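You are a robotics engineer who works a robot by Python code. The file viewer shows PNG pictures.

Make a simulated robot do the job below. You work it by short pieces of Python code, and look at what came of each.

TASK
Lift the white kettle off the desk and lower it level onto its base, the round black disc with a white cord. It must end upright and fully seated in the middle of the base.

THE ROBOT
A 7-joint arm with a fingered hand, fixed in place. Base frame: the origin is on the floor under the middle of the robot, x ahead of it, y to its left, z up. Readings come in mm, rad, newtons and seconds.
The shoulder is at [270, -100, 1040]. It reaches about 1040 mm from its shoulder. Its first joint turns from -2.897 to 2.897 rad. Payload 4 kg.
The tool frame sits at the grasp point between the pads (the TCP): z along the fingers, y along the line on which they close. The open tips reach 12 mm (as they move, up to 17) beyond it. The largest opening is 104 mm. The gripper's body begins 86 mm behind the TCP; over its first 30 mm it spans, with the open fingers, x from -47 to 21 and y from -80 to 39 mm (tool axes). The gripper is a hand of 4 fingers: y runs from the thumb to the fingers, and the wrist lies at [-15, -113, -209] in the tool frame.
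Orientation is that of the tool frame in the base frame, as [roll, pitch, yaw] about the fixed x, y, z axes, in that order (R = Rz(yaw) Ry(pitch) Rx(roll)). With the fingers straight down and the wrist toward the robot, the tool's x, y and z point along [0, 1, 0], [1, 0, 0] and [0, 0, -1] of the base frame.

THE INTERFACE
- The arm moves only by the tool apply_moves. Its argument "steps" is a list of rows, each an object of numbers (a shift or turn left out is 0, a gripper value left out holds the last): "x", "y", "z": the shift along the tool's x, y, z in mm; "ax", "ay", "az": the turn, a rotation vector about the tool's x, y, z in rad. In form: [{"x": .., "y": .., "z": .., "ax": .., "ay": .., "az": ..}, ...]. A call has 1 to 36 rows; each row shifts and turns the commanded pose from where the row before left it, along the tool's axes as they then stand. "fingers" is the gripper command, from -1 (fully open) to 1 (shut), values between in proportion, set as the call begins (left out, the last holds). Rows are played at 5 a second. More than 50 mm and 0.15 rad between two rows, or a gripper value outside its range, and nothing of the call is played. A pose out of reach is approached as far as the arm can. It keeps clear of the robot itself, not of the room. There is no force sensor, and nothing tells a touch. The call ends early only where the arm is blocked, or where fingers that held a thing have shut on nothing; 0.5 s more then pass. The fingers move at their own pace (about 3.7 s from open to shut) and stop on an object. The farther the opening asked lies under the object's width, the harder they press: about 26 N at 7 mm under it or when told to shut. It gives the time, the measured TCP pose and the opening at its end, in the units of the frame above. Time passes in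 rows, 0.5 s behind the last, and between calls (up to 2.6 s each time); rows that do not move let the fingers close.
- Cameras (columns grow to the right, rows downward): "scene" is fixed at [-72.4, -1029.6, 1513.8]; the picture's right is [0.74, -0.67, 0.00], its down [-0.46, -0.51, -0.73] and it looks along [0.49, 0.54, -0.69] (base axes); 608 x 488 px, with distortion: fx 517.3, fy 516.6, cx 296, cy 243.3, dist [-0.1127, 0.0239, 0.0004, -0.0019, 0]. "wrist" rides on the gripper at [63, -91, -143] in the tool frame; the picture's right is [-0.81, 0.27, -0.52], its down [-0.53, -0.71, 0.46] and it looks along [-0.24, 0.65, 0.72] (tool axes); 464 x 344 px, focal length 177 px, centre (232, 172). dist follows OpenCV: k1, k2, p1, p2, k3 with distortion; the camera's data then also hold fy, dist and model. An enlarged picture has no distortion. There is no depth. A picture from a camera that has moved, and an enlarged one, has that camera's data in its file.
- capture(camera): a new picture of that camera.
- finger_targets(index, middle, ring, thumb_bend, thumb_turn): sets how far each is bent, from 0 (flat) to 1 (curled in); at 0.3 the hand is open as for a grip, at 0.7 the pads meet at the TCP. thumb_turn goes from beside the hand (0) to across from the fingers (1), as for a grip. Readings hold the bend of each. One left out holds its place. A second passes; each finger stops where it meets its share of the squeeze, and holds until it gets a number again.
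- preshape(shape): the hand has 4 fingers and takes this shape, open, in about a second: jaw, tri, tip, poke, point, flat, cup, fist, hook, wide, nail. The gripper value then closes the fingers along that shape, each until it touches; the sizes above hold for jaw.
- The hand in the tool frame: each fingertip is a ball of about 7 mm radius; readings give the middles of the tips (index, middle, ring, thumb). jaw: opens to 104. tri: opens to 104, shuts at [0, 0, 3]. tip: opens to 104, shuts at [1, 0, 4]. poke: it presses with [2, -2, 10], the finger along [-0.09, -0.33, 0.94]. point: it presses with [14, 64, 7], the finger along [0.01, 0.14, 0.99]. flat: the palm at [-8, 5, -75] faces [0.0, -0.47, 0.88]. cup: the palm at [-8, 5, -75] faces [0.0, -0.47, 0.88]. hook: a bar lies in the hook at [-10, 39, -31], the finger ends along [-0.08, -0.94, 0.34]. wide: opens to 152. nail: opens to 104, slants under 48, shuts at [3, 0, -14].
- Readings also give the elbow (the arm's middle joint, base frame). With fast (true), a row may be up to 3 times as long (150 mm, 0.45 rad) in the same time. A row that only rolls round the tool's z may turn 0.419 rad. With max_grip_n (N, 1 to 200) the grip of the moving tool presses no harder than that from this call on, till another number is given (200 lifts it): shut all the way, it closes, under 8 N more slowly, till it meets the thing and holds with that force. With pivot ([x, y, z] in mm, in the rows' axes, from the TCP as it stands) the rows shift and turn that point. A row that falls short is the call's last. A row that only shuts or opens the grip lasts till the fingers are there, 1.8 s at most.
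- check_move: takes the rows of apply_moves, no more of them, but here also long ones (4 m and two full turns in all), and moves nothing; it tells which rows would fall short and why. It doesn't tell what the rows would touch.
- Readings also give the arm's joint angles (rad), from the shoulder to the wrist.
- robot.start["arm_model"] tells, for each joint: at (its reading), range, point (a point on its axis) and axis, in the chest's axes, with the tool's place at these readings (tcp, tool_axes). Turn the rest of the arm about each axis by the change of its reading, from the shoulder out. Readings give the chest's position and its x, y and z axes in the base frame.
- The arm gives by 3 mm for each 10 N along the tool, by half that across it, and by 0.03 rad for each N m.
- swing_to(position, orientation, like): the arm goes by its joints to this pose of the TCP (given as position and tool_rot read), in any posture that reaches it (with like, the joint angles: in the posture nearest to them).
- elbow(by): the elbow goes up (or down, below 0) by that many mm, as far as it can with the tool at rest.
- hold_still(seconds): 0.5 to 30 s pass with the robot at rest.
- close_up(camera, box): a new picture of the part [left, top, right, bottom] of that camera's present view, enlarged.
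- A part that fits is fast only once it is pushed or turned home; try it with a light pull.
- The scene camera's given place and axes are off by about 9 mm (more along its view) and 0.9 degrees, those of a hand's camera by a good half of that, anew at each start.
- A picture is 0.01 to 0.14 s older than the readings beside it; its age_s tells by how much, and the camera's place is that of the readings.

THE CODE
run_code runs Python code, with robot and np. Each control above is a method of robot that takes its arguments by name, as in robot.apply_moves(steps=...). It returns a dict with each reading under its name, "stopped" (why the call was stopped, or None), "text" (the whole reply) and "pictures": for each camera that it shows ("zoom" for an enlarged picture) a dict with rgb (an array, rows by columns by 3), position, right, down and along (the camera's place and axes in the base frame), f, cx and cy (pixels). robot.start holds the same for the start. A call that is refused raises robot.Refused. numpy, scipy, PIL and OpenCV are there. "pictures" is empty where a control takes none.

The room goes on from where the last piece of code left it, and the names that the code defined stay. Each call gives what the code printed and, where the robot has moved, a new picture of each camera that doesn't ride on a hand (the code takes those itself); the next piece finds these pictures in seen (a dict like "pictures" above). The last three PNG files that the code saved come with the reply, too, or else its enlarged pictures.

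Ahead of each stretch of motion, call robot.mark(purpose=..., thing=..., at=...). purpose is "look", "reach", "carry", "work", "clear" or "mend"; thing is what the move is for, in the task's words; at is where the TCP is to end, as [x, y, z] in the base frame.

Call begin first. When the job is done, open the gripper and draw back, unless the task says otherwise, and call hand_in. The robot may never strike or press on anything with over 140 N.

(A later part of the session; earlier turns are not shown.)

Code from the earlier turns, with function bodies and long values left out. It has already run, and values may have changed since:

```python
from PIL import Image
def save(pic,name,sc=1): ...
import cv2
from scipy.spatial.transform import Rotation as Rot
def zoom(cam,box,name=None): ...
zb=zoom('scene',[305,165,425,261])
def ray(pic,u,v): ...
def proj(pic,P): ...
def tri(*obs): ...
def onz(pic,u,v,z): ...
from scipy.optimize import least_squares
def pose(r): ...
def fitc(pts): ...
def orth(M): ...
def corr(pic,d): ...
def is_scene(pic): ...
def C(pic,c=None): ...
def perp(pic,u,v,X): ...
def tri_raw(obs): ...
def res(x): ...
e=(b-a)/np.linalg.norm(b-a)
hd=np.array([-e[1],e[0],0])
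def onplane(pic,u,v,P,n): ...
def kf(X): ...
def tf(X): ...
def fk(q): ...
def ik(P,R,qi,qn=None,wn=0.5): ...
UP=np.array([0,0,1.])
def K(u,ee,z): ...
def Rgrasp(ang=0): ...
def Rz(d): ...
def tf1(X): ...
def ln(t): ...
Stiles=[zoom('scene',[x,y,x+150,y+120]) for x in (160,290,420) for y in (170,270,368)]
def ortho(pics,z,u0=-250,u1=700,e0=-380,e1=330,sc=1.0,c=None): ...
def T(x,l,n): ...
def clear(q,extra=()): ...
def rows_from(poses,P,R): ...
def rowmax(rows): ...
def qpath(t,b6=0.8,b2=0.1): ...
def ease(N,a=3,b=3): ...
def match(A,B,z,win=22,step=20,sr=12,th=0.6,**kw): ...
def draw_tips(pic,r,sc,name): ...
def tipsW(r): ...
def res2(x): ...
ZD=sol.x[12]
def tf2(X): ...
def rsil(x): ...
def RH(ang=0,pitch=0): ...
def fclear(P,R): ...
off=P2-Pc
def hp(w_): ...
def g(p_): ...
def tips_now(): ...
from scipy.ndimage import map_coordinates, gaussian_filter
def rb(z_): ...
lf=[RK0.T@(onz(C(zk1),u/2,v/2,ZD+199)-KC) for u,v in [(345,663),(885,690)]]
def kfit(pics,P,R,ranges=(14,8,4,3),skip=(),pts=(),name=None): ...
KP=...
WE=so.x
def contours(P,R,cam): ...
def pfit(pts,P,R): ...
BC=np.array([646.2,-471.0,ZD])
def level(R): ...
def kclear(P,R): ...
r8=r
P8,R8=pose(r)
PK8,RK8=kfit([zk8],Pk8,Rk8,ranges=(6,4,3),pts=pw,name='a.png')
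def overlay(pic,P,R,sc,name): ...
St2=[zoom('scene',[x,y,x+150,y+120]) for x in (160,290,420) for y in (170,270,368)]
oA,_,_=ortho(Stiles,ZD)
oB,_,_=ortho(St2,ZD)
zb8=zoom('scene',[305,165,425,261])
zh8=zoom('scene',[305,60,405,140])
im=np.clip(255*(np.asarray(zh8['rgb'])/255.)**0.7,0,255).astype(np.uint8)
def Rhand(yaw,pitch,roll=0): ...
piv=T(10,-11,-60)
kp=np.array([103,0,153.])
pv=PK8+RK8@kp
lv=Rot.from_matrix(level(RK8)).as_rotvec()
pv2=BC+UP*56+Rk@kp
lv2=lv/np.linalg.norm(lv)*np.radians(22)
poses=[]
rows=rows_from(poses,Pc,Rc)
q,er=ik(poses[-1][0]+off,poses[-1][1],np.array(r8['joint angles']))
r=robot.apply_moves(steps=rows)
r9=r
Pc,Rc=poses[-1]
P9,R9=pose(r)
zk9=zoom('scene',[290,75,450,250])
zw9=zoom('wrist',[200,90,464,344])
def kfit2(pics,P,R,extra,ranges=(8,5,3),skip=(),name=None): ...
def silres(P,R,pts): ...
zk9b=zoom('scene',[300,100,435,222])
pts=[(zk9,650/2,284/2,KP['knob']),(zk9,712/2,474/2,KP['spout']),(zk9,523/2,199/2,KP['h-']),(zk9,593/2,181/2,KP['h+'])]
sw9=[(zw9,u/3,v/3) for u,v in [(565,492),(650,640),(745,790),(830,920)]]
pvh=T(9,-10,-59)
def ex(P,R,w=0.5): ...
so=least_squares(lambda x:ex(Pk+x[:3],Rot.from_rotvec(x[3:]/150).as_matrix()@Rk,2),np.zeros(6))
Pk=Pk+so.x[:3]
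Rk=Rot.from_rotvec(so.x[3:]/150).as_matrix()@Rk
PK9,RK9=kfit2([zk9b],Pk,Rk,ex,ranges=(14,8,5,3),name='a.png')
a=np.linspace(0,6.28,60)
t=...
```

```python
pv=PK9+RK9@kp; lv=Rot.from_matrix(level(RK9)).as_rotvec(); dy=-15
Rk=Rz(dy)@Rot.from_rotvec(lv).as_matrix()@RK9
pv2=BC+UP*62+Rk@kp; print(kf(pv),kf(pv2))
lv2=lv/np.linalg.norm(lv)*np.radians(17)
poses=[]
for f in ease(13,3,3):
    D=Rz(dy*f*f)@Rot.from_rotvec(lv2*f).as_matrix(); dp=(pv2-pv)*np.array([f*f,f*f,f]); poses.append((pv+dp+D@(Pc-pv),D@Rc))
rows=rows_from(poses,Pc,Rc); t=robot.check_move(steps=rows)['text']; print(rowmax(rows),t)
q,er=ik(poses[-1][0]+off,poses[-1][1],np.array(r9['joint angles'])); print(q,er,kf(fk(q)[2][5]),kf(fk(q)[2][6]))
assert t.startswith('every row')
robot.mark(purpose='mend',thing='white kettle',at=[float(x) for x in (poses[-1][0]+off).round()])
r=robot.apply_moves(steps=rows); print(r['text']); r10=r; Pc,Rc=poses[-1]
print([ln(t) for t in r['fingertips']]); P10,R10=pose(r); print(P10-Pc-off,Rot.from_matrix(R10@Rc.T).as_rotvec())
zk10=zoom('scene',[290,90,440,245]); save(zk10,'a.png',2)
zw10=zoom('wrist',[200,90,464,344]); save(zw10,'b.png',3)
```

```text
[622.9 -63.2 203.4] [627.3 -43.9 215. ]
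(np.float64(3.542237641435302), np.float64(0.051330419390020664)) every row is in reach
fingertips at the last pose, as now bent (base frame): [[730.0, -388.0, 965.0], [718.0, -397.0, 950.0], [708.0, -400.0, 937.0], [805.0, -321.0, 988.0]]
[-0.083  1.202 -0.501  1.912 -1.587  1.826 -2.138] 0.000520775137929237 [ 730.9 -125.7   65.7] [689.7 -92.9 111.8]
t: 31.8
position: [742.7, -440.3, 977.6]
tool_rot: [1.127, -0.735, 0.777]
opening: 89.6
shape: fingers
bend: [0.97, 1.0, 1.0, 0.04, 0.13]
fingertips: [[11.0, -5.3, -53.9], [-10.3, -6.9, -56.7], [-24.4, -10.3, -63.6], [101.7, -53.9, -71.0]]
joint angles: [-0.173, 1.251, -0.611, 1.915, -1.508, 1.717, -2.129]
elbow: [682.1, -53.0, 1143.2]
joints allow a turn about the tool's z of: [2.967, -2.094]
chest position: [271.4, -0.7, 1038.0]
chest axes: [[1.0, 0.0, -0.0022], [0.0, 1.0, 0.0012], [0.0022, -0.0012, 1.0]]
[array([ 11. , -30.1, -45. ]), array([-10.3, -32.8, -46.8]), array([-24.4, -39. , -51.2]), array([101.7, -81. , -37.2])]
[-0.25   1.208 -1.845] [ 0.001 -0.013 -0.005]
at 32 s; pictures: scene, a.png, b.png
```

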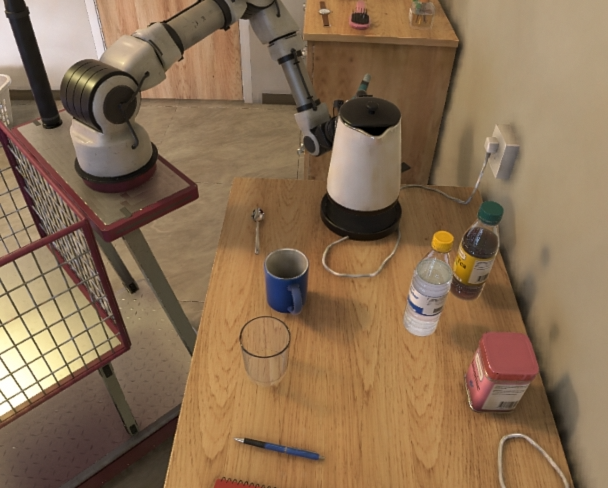

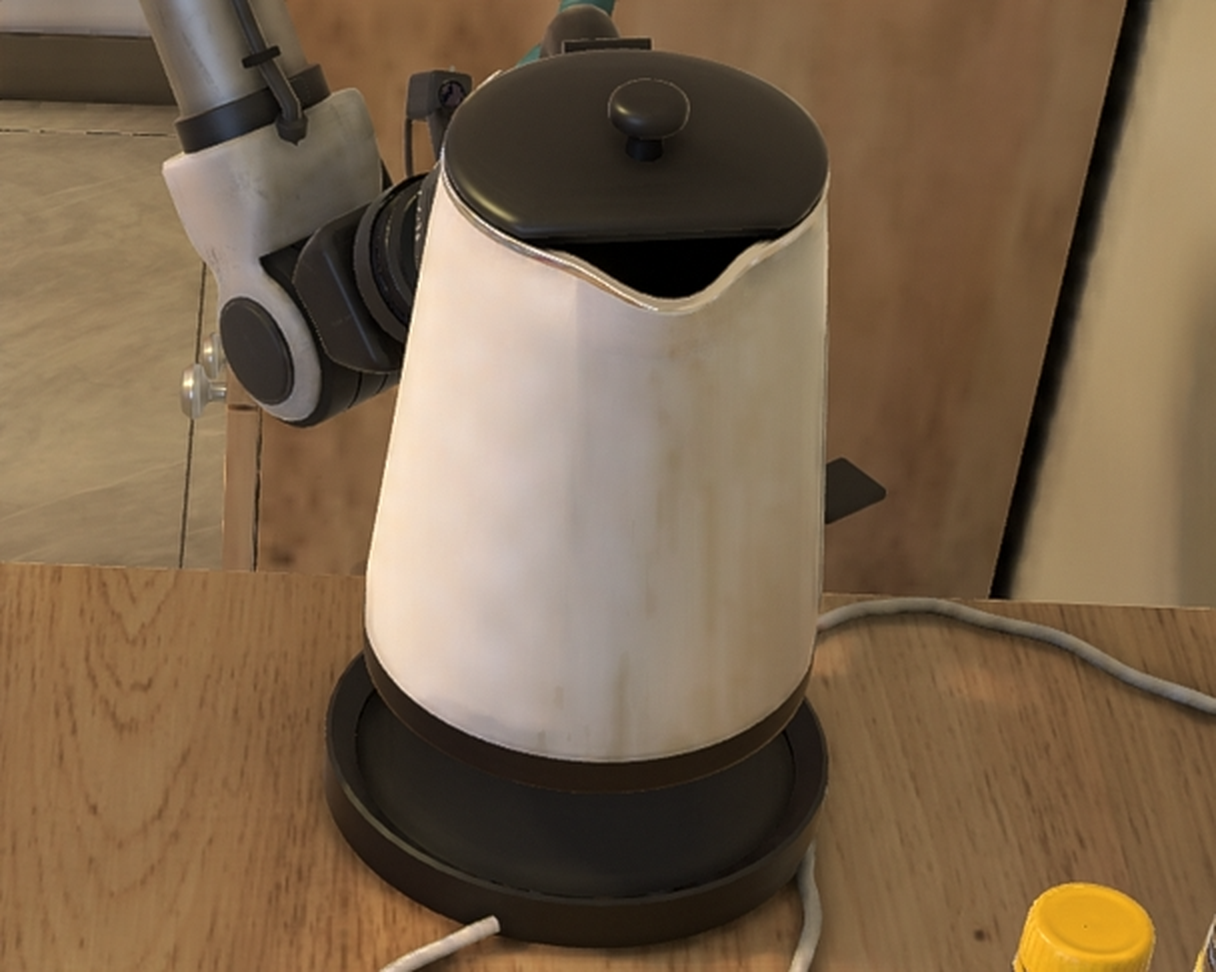

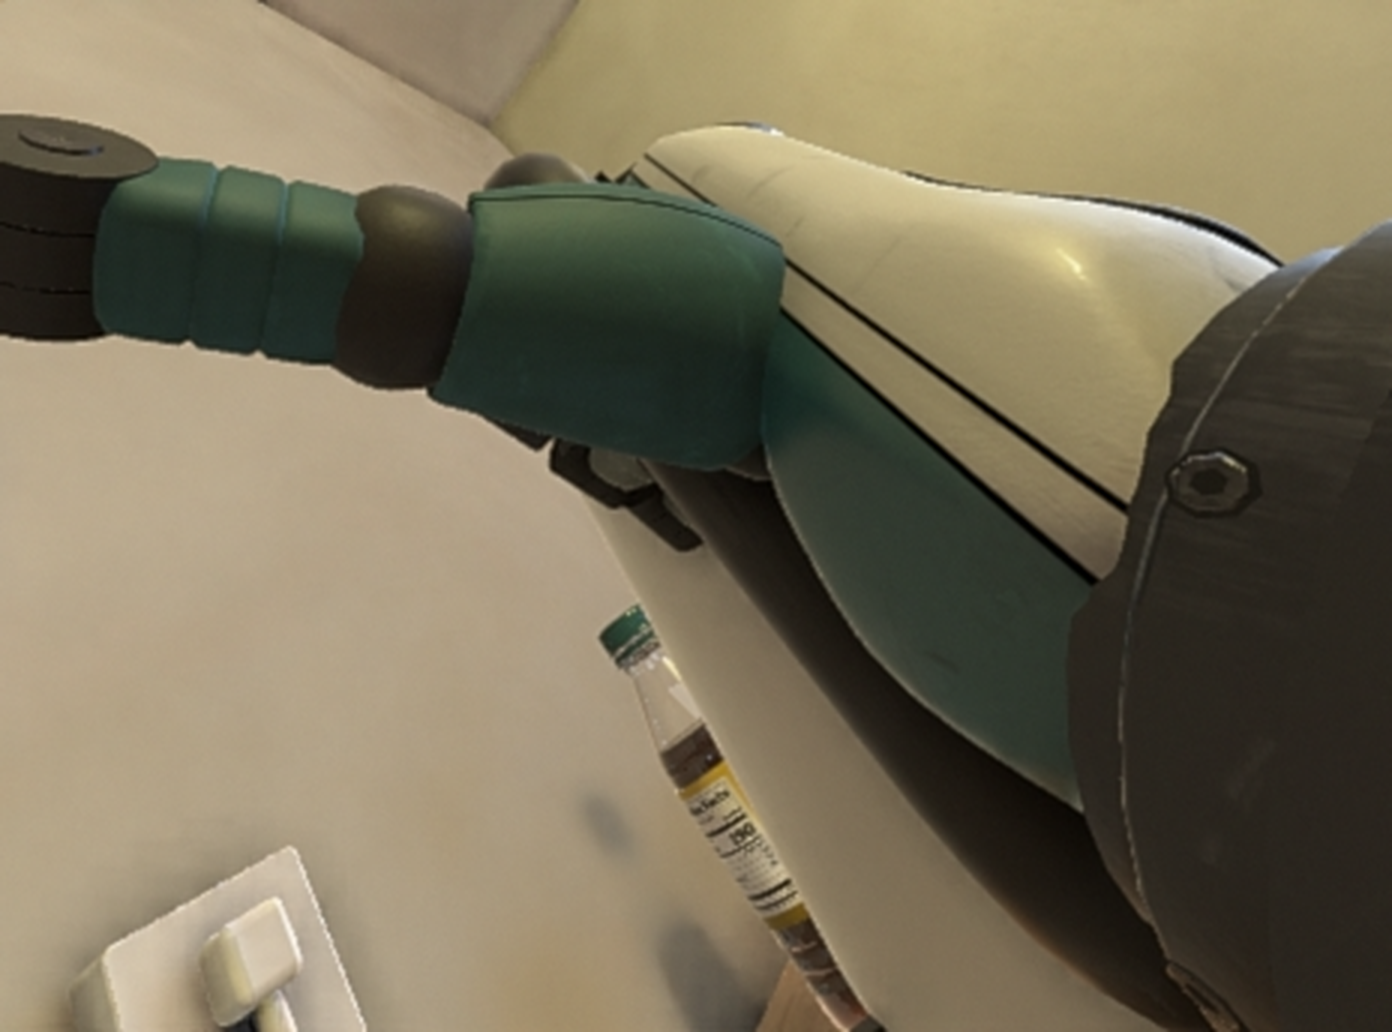

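```python
zk10b=zoom('scene',[300,90,435,218])
pts=[(zk10,649/2,107/2,KP['knob']),(zk10,672/2,313/2,KP['spout']),(zk10,565/2,47/2,KP['h-']),(zk10,650/2,45/2,KP['h+']),(zk10,886/2,492/2,KP['sw'])]
sw10=[(zw10,u/3,v/3) for u,v in [(590,510),(640,603),(725,760),(805,905),(860,1003)]]
pvh=T(5,-14,-59)
def ex(P,R,w=0.5): return np.r_[w*(P+R@kp-P10-R10@pvh),2*silres(P,R,sw10),np.concatenate([proj(C(p_),P+R@np.array(m))[0]-[u,v] for p_,u,v,m in pts])*0.5]
Pk=P10+R10@pvh-Rk@kp
so=least_squares(lambda x:ex(Pk+x[:3],Rot.from_rotvec(x[3:]/150).as_matrix()@Rk,2),np.zeros(6)); Pk=Pk+so.x[:3]; Rk=Rot.from_rotvec(so.x[3:]/150).as_matrix()@Rk
PK10,RK10=kfit2([zk10b],Pk,Rk,ex,ranges=(8,5,3),name='a.png')
print('pivot in hand',ln(R10.T@(PK10+RK10@kp-P10)),'axes',[ln(100*R10.T@RK10[:,i]) for i in (0,2)])
_=kfit2([zk10b],Pk,Rk,lambda P,R:np.zeros(1),ranges=(8,5,3))
_=kfit2([zk10b],Pk,Rk,lambda P,R:ex(P,R,3),ranges=(8,5,3))
overlay(zw10,PK10,RK10,3,'b.png')
zb10=zoom('scene',[305,165,425,261]); print(cv2.phaseCorrelate(g(zb)[290:400,70:490],g(zb10)[290:400,70:490]))
print('wrist disc',kf(onz(C(zk10),255/2,350/2,ZD+64)),proj(C(zk10),fk(np.array(r10['joint angles']))[2][5:])*2, zk10['f']*2/((K(730,-125,65)-C(zk10)['position'])@C(zk10)['along']))
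```

```text
bottom rel base [ 6.8  0.4 58.8] tilt to +u, +e (deg) [-4.55 -1.65] yaw 50.0 med res 0.52 116 [-1.7 -1.6  3.8 -0.8 -2.2 -3.6 -4.7 -5.4 -0.6  2.8 -0.1  1.9 -0.4  0.7  0.3  0.2  0.9 -2.9]
pivot in hand [  6.7  -5.2 -59.4] axes [array([ 78.8, -61.3,  -6.7]), array([60.9, 79. , -6.5])]
bottom rel base [ 9.   1.  57.7] tilt to +u, +e (deg) [-4.62 -1.78] yaw 49.9 med res 0.38 116 [0.]
bottom rel base [ 9.5  0.8 56.7] tilt to +u, +e (deg) [-4.29 -1.67] yaw 50.0 med res 0.55 116 [-1.8 -3.5 15.3 -3.6 -4.9 -6.2 -7.2 -7.9 -0.7  2.8 -0.2  1.5 -0.4  1.   0.2  0.6  0.7 -2.6]
((0.03219579802353678, 0.1215267056864846), 0.8564700209064248)
wrist disc [ 702.8 -154.7   64. ] [[328.448 307.645]
 [416.25  264.508]] 2.508180518894059
at 32 s; pictures: a.png, b.png
```

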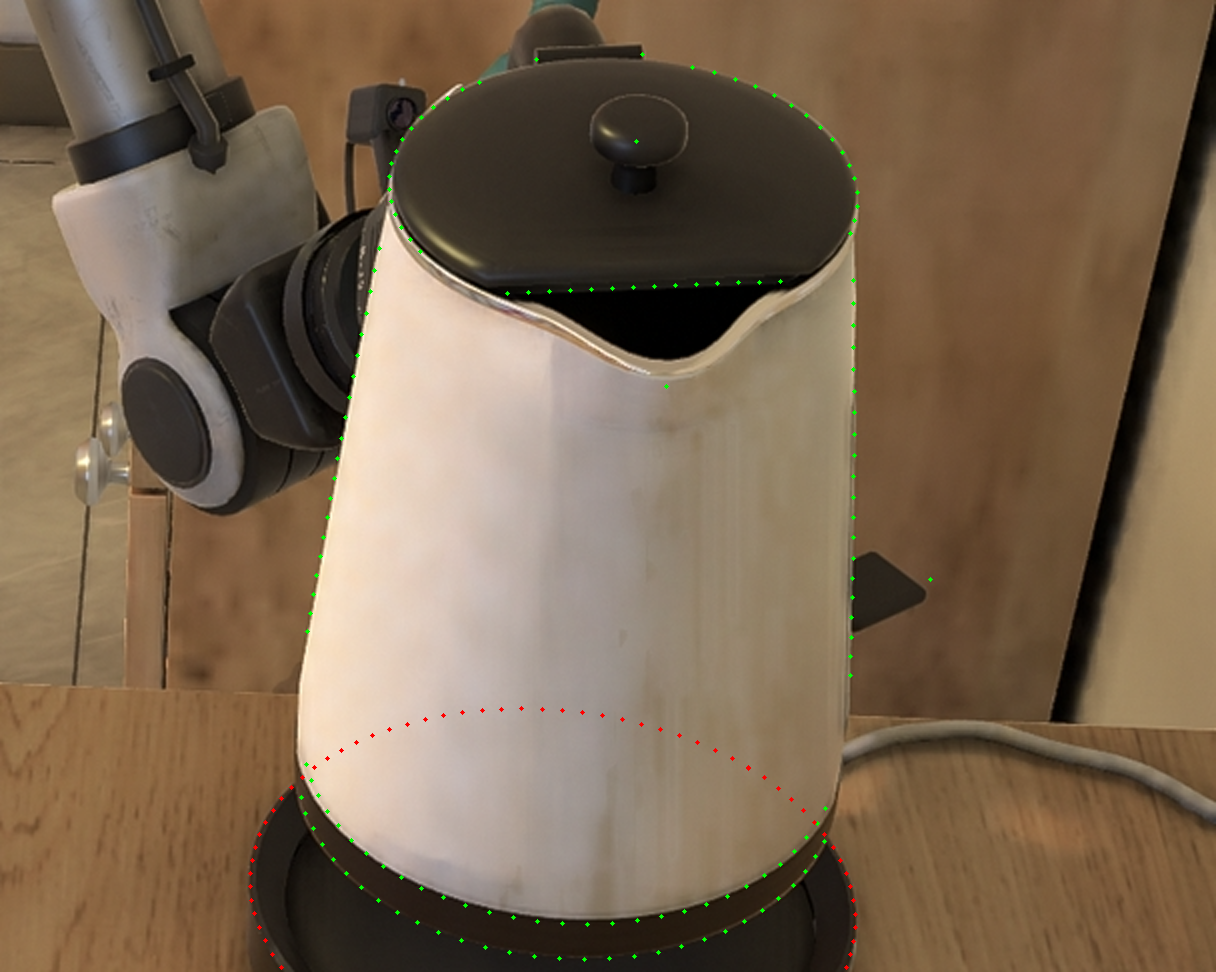

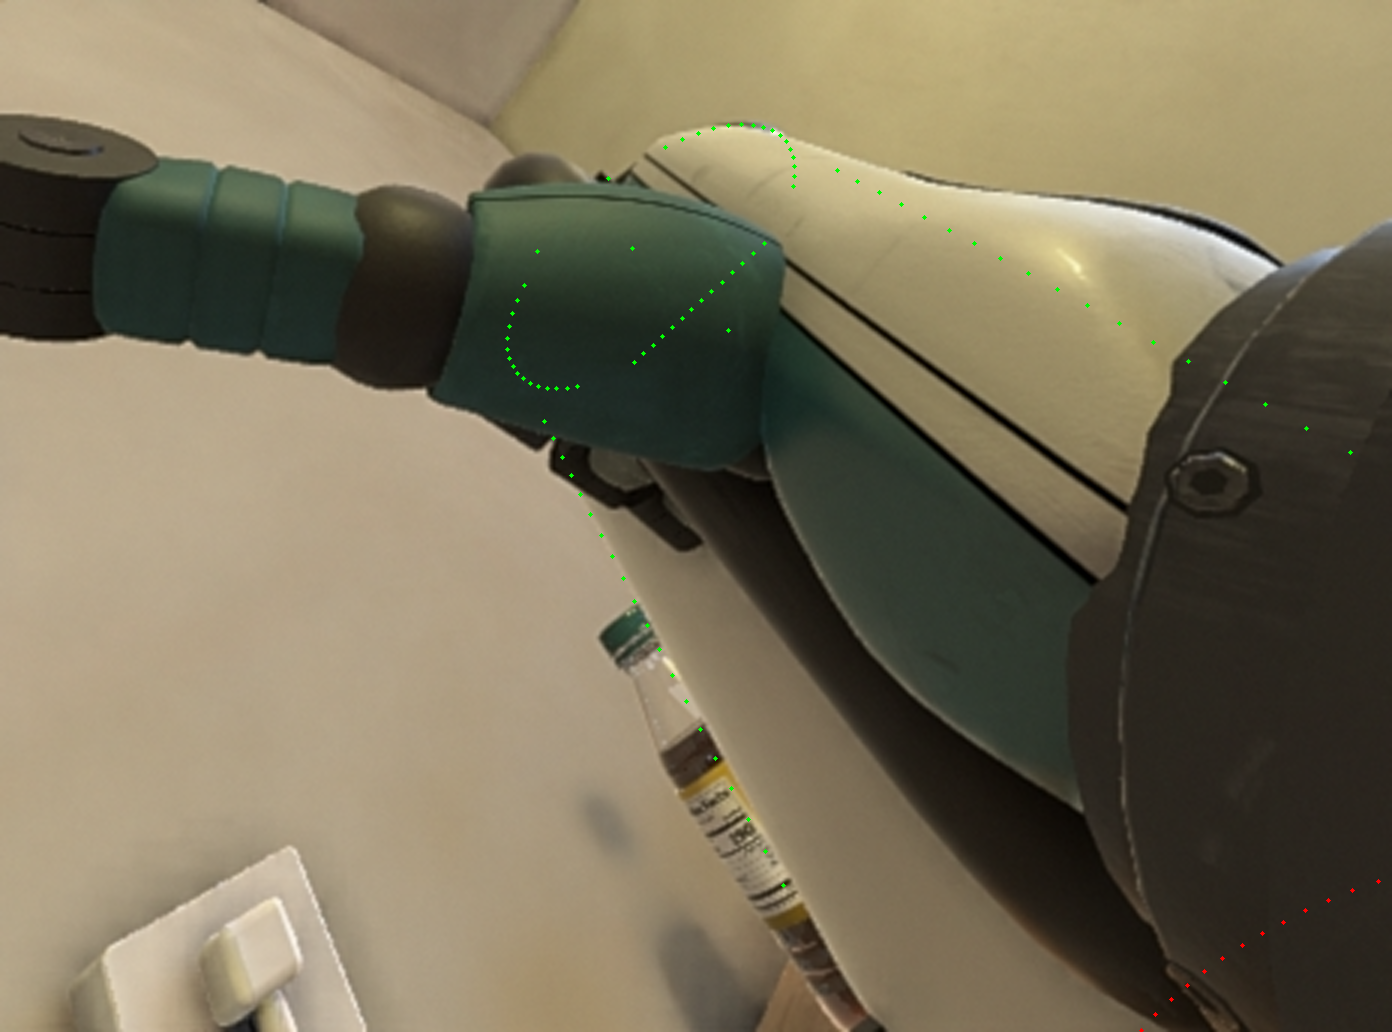

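```python
za=zoom('scene',[320,88,420,168]); zc=zoom('scene',[312,158,414,242])
def gam(p_,g_=0.7): return {'rgb':np.clip(255*(np.asarray(p_['rgb'])/255.)**g_,0,255)}
save(gam(za),'a.png',2); save(gam(zc),'b.png',2)
print(cv2.phaseCorrelate(g(zk10b)[20:480,150:440],g(zoom('scene',[300,90,435,218]))[20:480,150:440]))
zk10c=zoom('scene',[290,90,440,245]); print(cv2.phaseCorrelate(g(zk10)[20:160,220:420],g(zk10c)[20:160,220:420]),cv2.phaseCorrelate(g(zk10)[330:400,200:400],g(zk10c)[330:400,200:400]))
zw10b=zoom('wrist',[200,90,464,344]); save(zw10b,'c.png',3)
```

```text
((0.00961737663101303, 0.00262541005241701), 0.9913135457568698)
((-0.012102151841631326, 0.0008750169831301946), 0.9945820969343185) ((0.004707564118859864, -0.015024631435466063), 0.9961490015188853)
at 32 s; pictures: a.png, b.png, c.png
```

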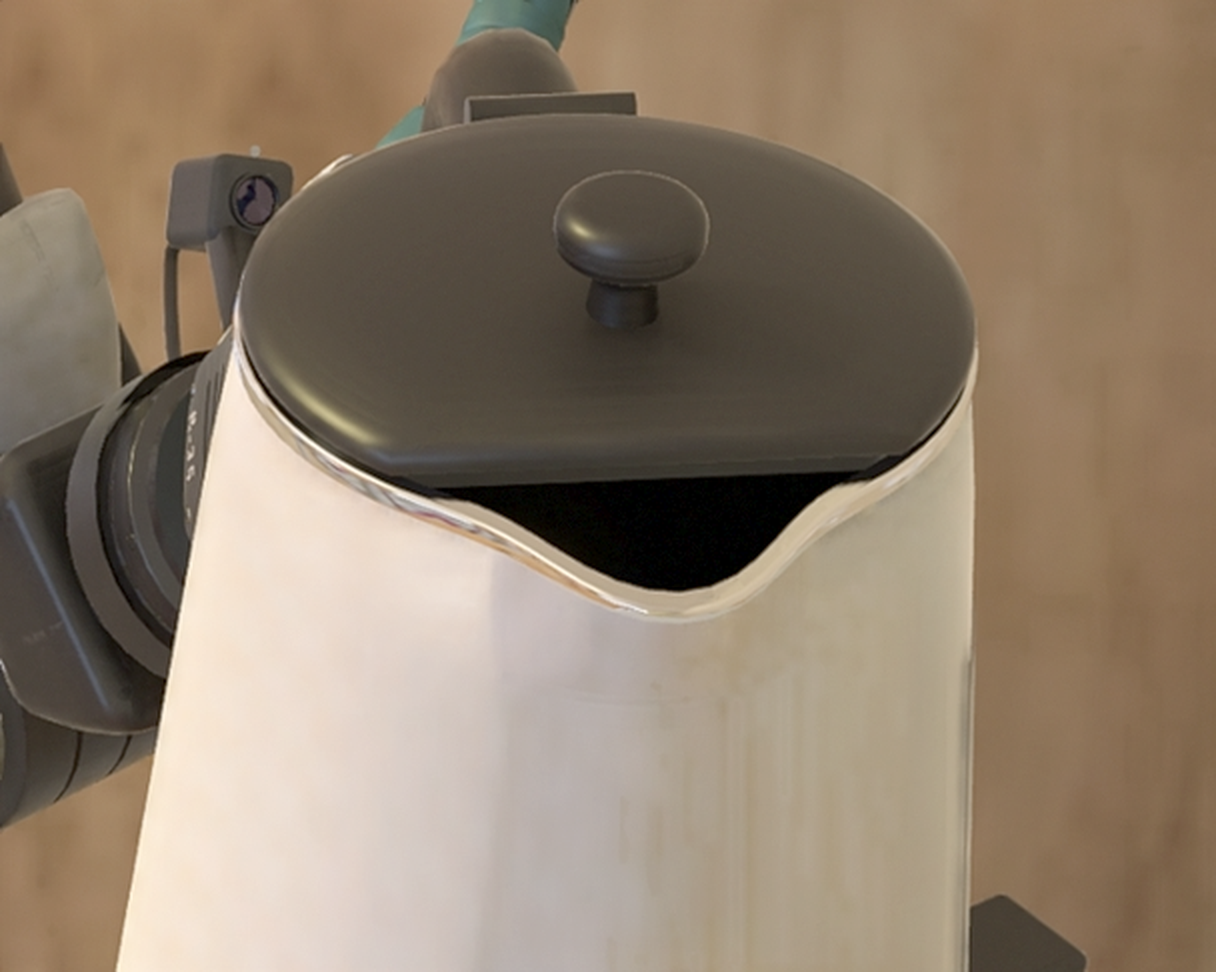

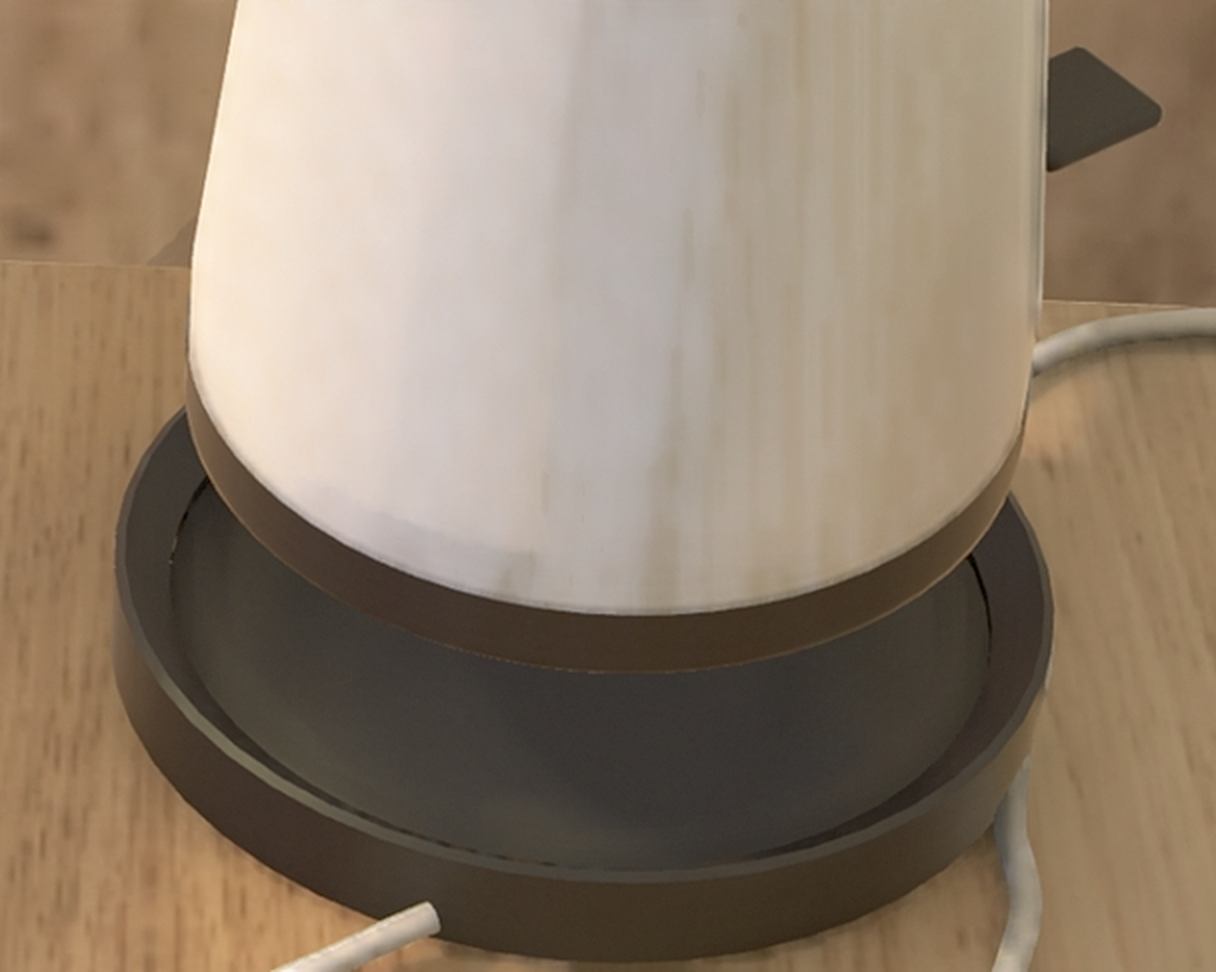

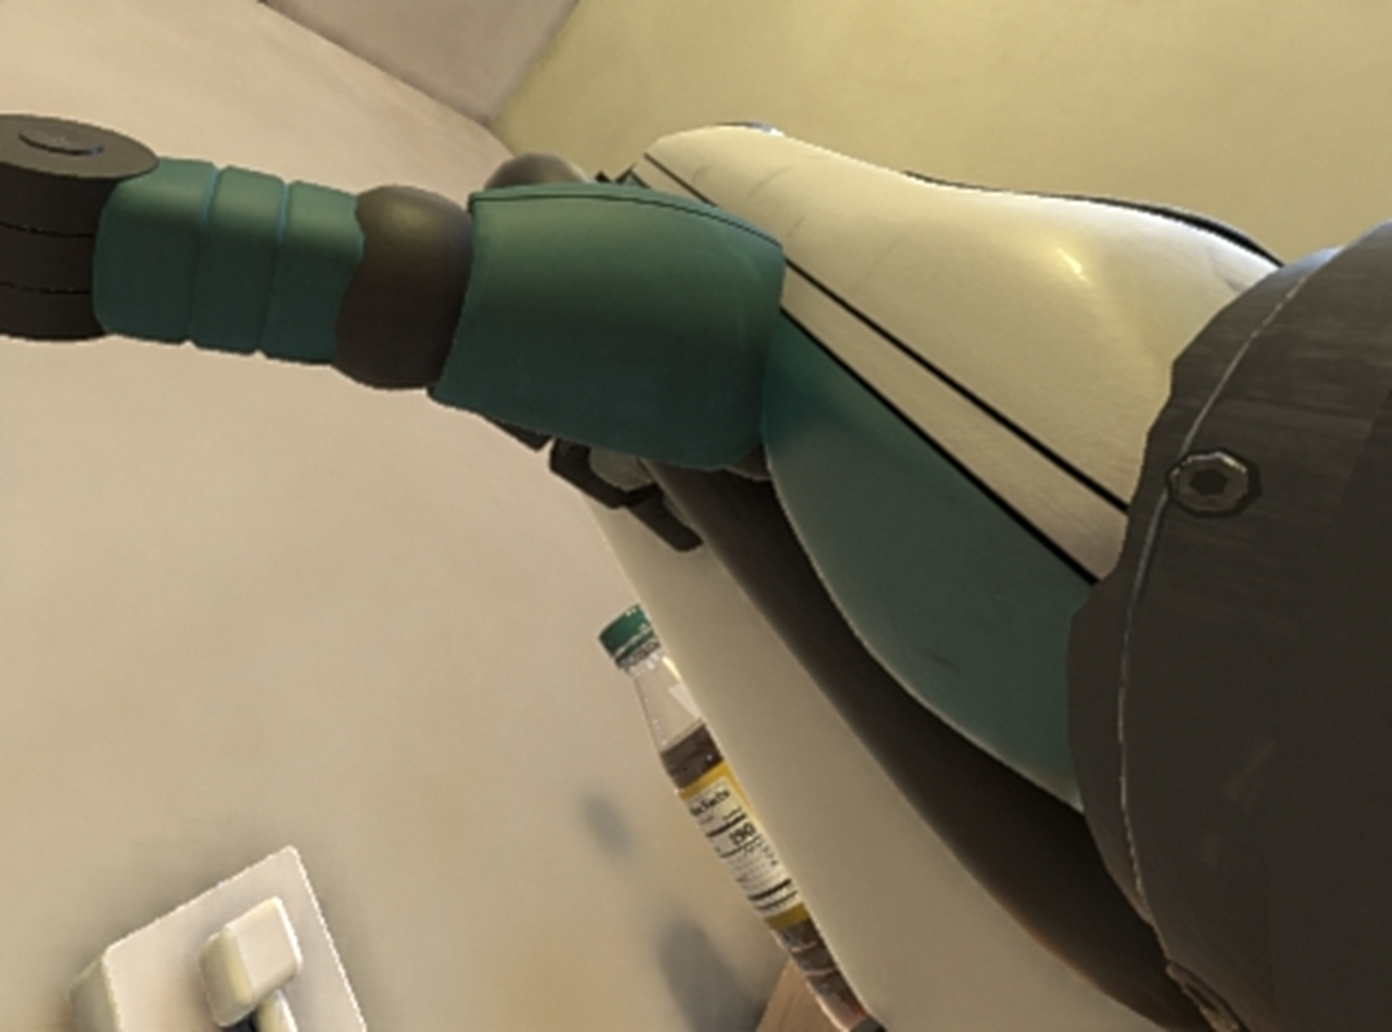

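```python
aa=np.linspace(0,2*np.pi,1441)
def circres(P,R,pts,r_,z_):
    out=[]
    for a,u,v in pts:
        o,d=ray(C(a),u,v); o=R.T@(o-P); d=R.T@d; X=o+d*(z_-o[2])/d[2]; rr=np.hypot(*X[:2]); n=np.r_[X[:2]/rr,0]; t=np.cross(UP,n); m=np.cross(t,d); m/=np.linalg.norm(m)
        out.append((rr-r_)*abs(m@n))
    return np.array(out)
def lineres(P,R,pts,A,B):
    out=[]
    for a,u,v in pts:
        o,d=ray(C(a),u,v); o=R.T@(o-P); d=R.T@d; m=np.cross(B-A,d); out.append((o-A)@m/np.linalg.norm(m))
    return np.array(out)
def H(p_,l,sc=2): return [(p_,u/sc,v/sc) for u,v in l]
O10=dict(pts=[(za,632/2,227/2,KP['knob']),(za,469/2,112/2,KP['h-']),(za,635/2,107/2,KP['h+']),(zc,1161/2,112/2,KP['sw'])],
 white=H(zc,[(197,385),(240,463),(320,535),(440,586),(560,609),(640,614),(760,603),(870,568),(960,513),(1012,452)]),
 foot=H(zc,[(215,485),(280,562),(380,622),(500,660),(620,674),(740,663),(850,631),(940,581),(990,528)]),
 sil=H(za,[(222,420),(190,570),(155,745),(120,950),(973,450),(973,650),(971,880)])+H(zc,[(215,125),(1048,30)]),
 front=H(za,[(450,471),(650,465),(850,458)]),wsil=sw10)
def allres(P,R,O):
    d={'pts':np.concatenate([perp(C(p_),u,v,P+R@np.array(m)) for p_,u,v,m in O['pts']]),'white':circres(P,R,O['white'],WE[1],WE[0]),'foot':circres(P,R,O['foot'],78.3,0),'sil':silres2(P,R,O['sil']),'front':lineres(P,R,O['front'],*lf),'wsil':silres(P,R,O['wsil'])*0.7}
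    return d
def silres2(P,R,pts):
    out=[]
    for a,u,v in pts:
        o,d=ray(C(a),u,v); o=R.T@(o-P); d=R.T@d; zz=np.arange(5,197,.5); X=o+np.outer((zz-o[2])/d[2],d)
        out.append(np.min(np.hypot(X[:,0],X[:,1])-rb(zz)))
    return np.array(out)
def mfit(O,P,R,extra=None):
    def PR(x): return P+x[:3],Rot.from_rotvec(x[3:]/150).as_matrix()@R
    so=least_squares(lambda x:np.concatenate(list(allres(*PR(x),O).values())+([extra(*PR(x))] if extra else [])),np.zeros(6),diff_step=None)
    P_,R_=PR(so.x); print({k:v.round(1).tolist() for k,v in allres(P_,R_,O).items()})
    print('bottom rel base',(kf(P_)-kf(BC)).round(1),'tilt',np.degrees([R_[:,2]@hd,R_[:,2]@e]).round(2),'yaw',round(np.degrees(np.arctan2(R_[1,0],R_[0,0])),1),'sd',(0.5*np.sqrt(np.diag(np.linalg.inv(so.jac.T@so.jac)))).round(1))
    return P_,R_
for extra in (None,lambda P,R:0.4*(P+R@kp-P10-R10@T(5,-13,-59))):
    PK10,RK10=mfit(O10,PK10,RK10,extra)
    print('pivot in hand',ln(R10.T@(PK10+RK10@kp-P10)),'axes',[ln(100*R10.T@RK10[:,i]) for i in (0,2)])
print('cam lens',proj(C(za),C(zw10)['position'])*2, za['f']*2/((C(zw10)['position']-C(za)['position'])@C(za)['along']))
zt10=zoom('scene',[315,50,415,130]); draw_tips(zt10,r10,2,'a.png')
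```

```text
{'pts': [-0.1, -0.3, -0.5, 0.3, -0.3, 0.1, 0.5, -0.4, 0.3, 0.9, 0.2, 1.4], 'white': [0.8, 0.5, 0.4, -0.7, -1.4, -1.3, -1.0, -0.7, 0.5, 1.7], 'foot': [-0.2, -0.0, -0.4, -0.6, -0.6, -0.8, -0.6, 0.2, 0.6], 'sil': [-0.4, -0.3, -0.3, -0.8, -0.1, -0.1, 0.1, -0.8, -0.1], 'front': [-0.9, -1.0, -1.0], 'wsil': [-0.6, -0.7, -0.6, -0.6, -0.6]}
bottom rel base [ 3.7 -0.5 59.6] tilt [-3.15 -1.2 ] yaw 49.9 sd [0.4 0.4 0.5 0.3 0.3 0.6]
pivot in hand [  6.3  -6.7 -58.9] axes [array([ 77.3, -63.1,  -6.5]), array([62.9, 77.6, -5.7])]
{'pts': [-0.2, -0.2, -0.5, 0.1, -0.3, -0.2, 0.3, -0.4, -0.0, 0.6, 0.3, 1.0], 'white': [0.8, 0.4, 0.4, -0.7, -1.3, -1.3, -1.0, -0.6, 0.5, 1.8], 'foot': [-0.3, -0.1, -0.4, -0.6, -0.6, -0.8, -0.6, 0.2, 0.6], 'sil': [-0.4, -0.3, -0.2, -0.7, 0.1, 0.1, 0.2, -0.7, 0.0], 'front': [-1.0, -1.2, -1.2], 'wsil': [-1.0, -1.0, -0.9, -0.9, -0.9]}
bottom rel base [ 4.6 -0.4 58.5] tilt [-2.91 -1.2 ] yaw 50.0 sd [0.4 0.4 0.4 0.3 0.3 0.6]
pivot in hand [  6.5  -8.8 -58.7] axes [array([ 77. , -63.4,  -6.6]), array([63.2, 77.3, -5.7])]
cam lens [[296.257 187.249]] 4.966351511666755
[619. 696.] 41
[603. 813.] 41
[571. 897.] 40
[636. 333.] 39
at 32 s; pictures: a.png
```

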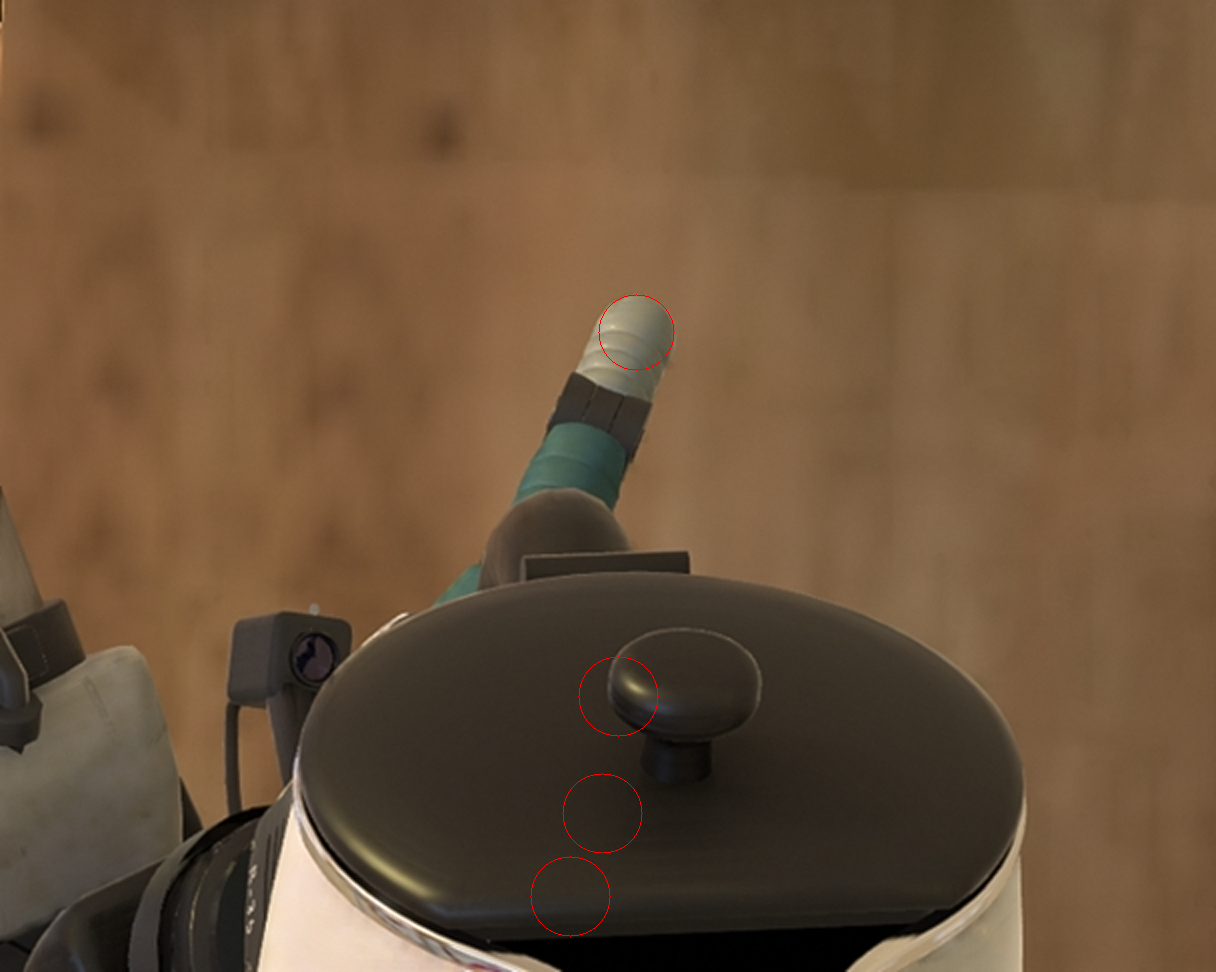

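```python
lv=Rot.from_matrix(level(RK10)).as_rotvec()*0.9
tgt=BC+UP*10.5; dp=tgt-PK10; print(dp,np.degrees(np.linalg.norm(lv)))
poses=[]
for f in ease(13,2,6):
    h_=min(1,f/0.55); h_=h_*(2-h_)
    D=Rot.from_rotvec(lv*h_).as_matrix(); poses.append((PK10+dp*np.array([h_,h_,f])+D@(Pc-PK10),D@Rc))
rows=rows_from(poses,Pc,Rc); t=robot.check_move(steps=rows)['text']; print(rowmax(rows),t)
q,er=ik(poses[-1][0]+off,poses[-1][1],np.array(r10['joint angles'])); print(q,er,kf(fk(q)[2][5]),kf(fk(q)[2][6]))
assert t.startswith('every row')
robot.mark(purpose='carry',thing='white kettle',at=[float(x) for x in (poses[-1][0]+off).round()])
r=robot.apply_moves(steps=rows); print(r['text']); r11=r; Pc,Rc=poses[-1]
print([ln(t) for t in r['fingertips']]); P11,R11=pose(r); print(P11-Pc-off,Rot.from_matrix(R11@Rc.T).as_rotvec())
zk11=zoom('scene',[290,90,440,245]); save(zk11,'c.png',2)
za11=zoom('scene',[318,105,418,185]); zc11=zoom('scene',[312,162,414,246])
save(gam(za11),'a.png',2); save(gam(zc11),'b.png',2)
zw11=zoom('wrist',[200,90,464,344])
```

```text
[ -3.017  -3.484 -48.042] 2.8301123900401364
(np.float64(6.8436982831541515), np.float64(0.013909763408347472)) every row is in reach
fingertips at the last pose, as now bent (base frame): [[733.0, -390.0, 912.0], [720.0, -399.0, 898.0], [712.0, -401.0, 885.0], [810.0, -322.0, 930.0]]
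[-0.148  1.375 -0.582  1.834 -1.492  1.744 -2.142] 0.00018419704897190833 [ 726.3 -125.3   10.2] [687.3 -91.7  57.5]
t: 34.7
position: [746.3, -441.5, 927.7]
tool_rot: [1.165, -0.677, 0.758]
opening: 90.0
shape: fingers
bend: [0.97, 1.0, 1.0, 0.04, 0.13]
fingertips: [[11.0, -5.3, -53.9], [-10.2, -6.3, -57.8], [-24.4, -10.3, -63.6], [101.7, -53.9, -71.0]]
joint angles: [-0.192, 1.396, -0.635, 1.85, -1.459, 1.688, -2.14]
elbow: [691.4, -44.0, 1082.5]
joints allow a turn about the tool's z of: [2.967, -1.745]
chest position: [271.1, -0.4, 1038.1]
chest axes: [[1.0, 0.0, -0.002], [0.0, 1.0, 0.001], [0.002, -0.001, 1.0]]
[array([ 11. , -30.1, -45. ]), array([-10.2, -32.8, -48. ]), array([-24.4, -39. , -51.2]), array([101.7, -81. , -37.2])]
[-0.703  0.576  1.295] [0.    0.004 0.001]
at 35 s; pictures: scene, c.png, a.png, b.png
```

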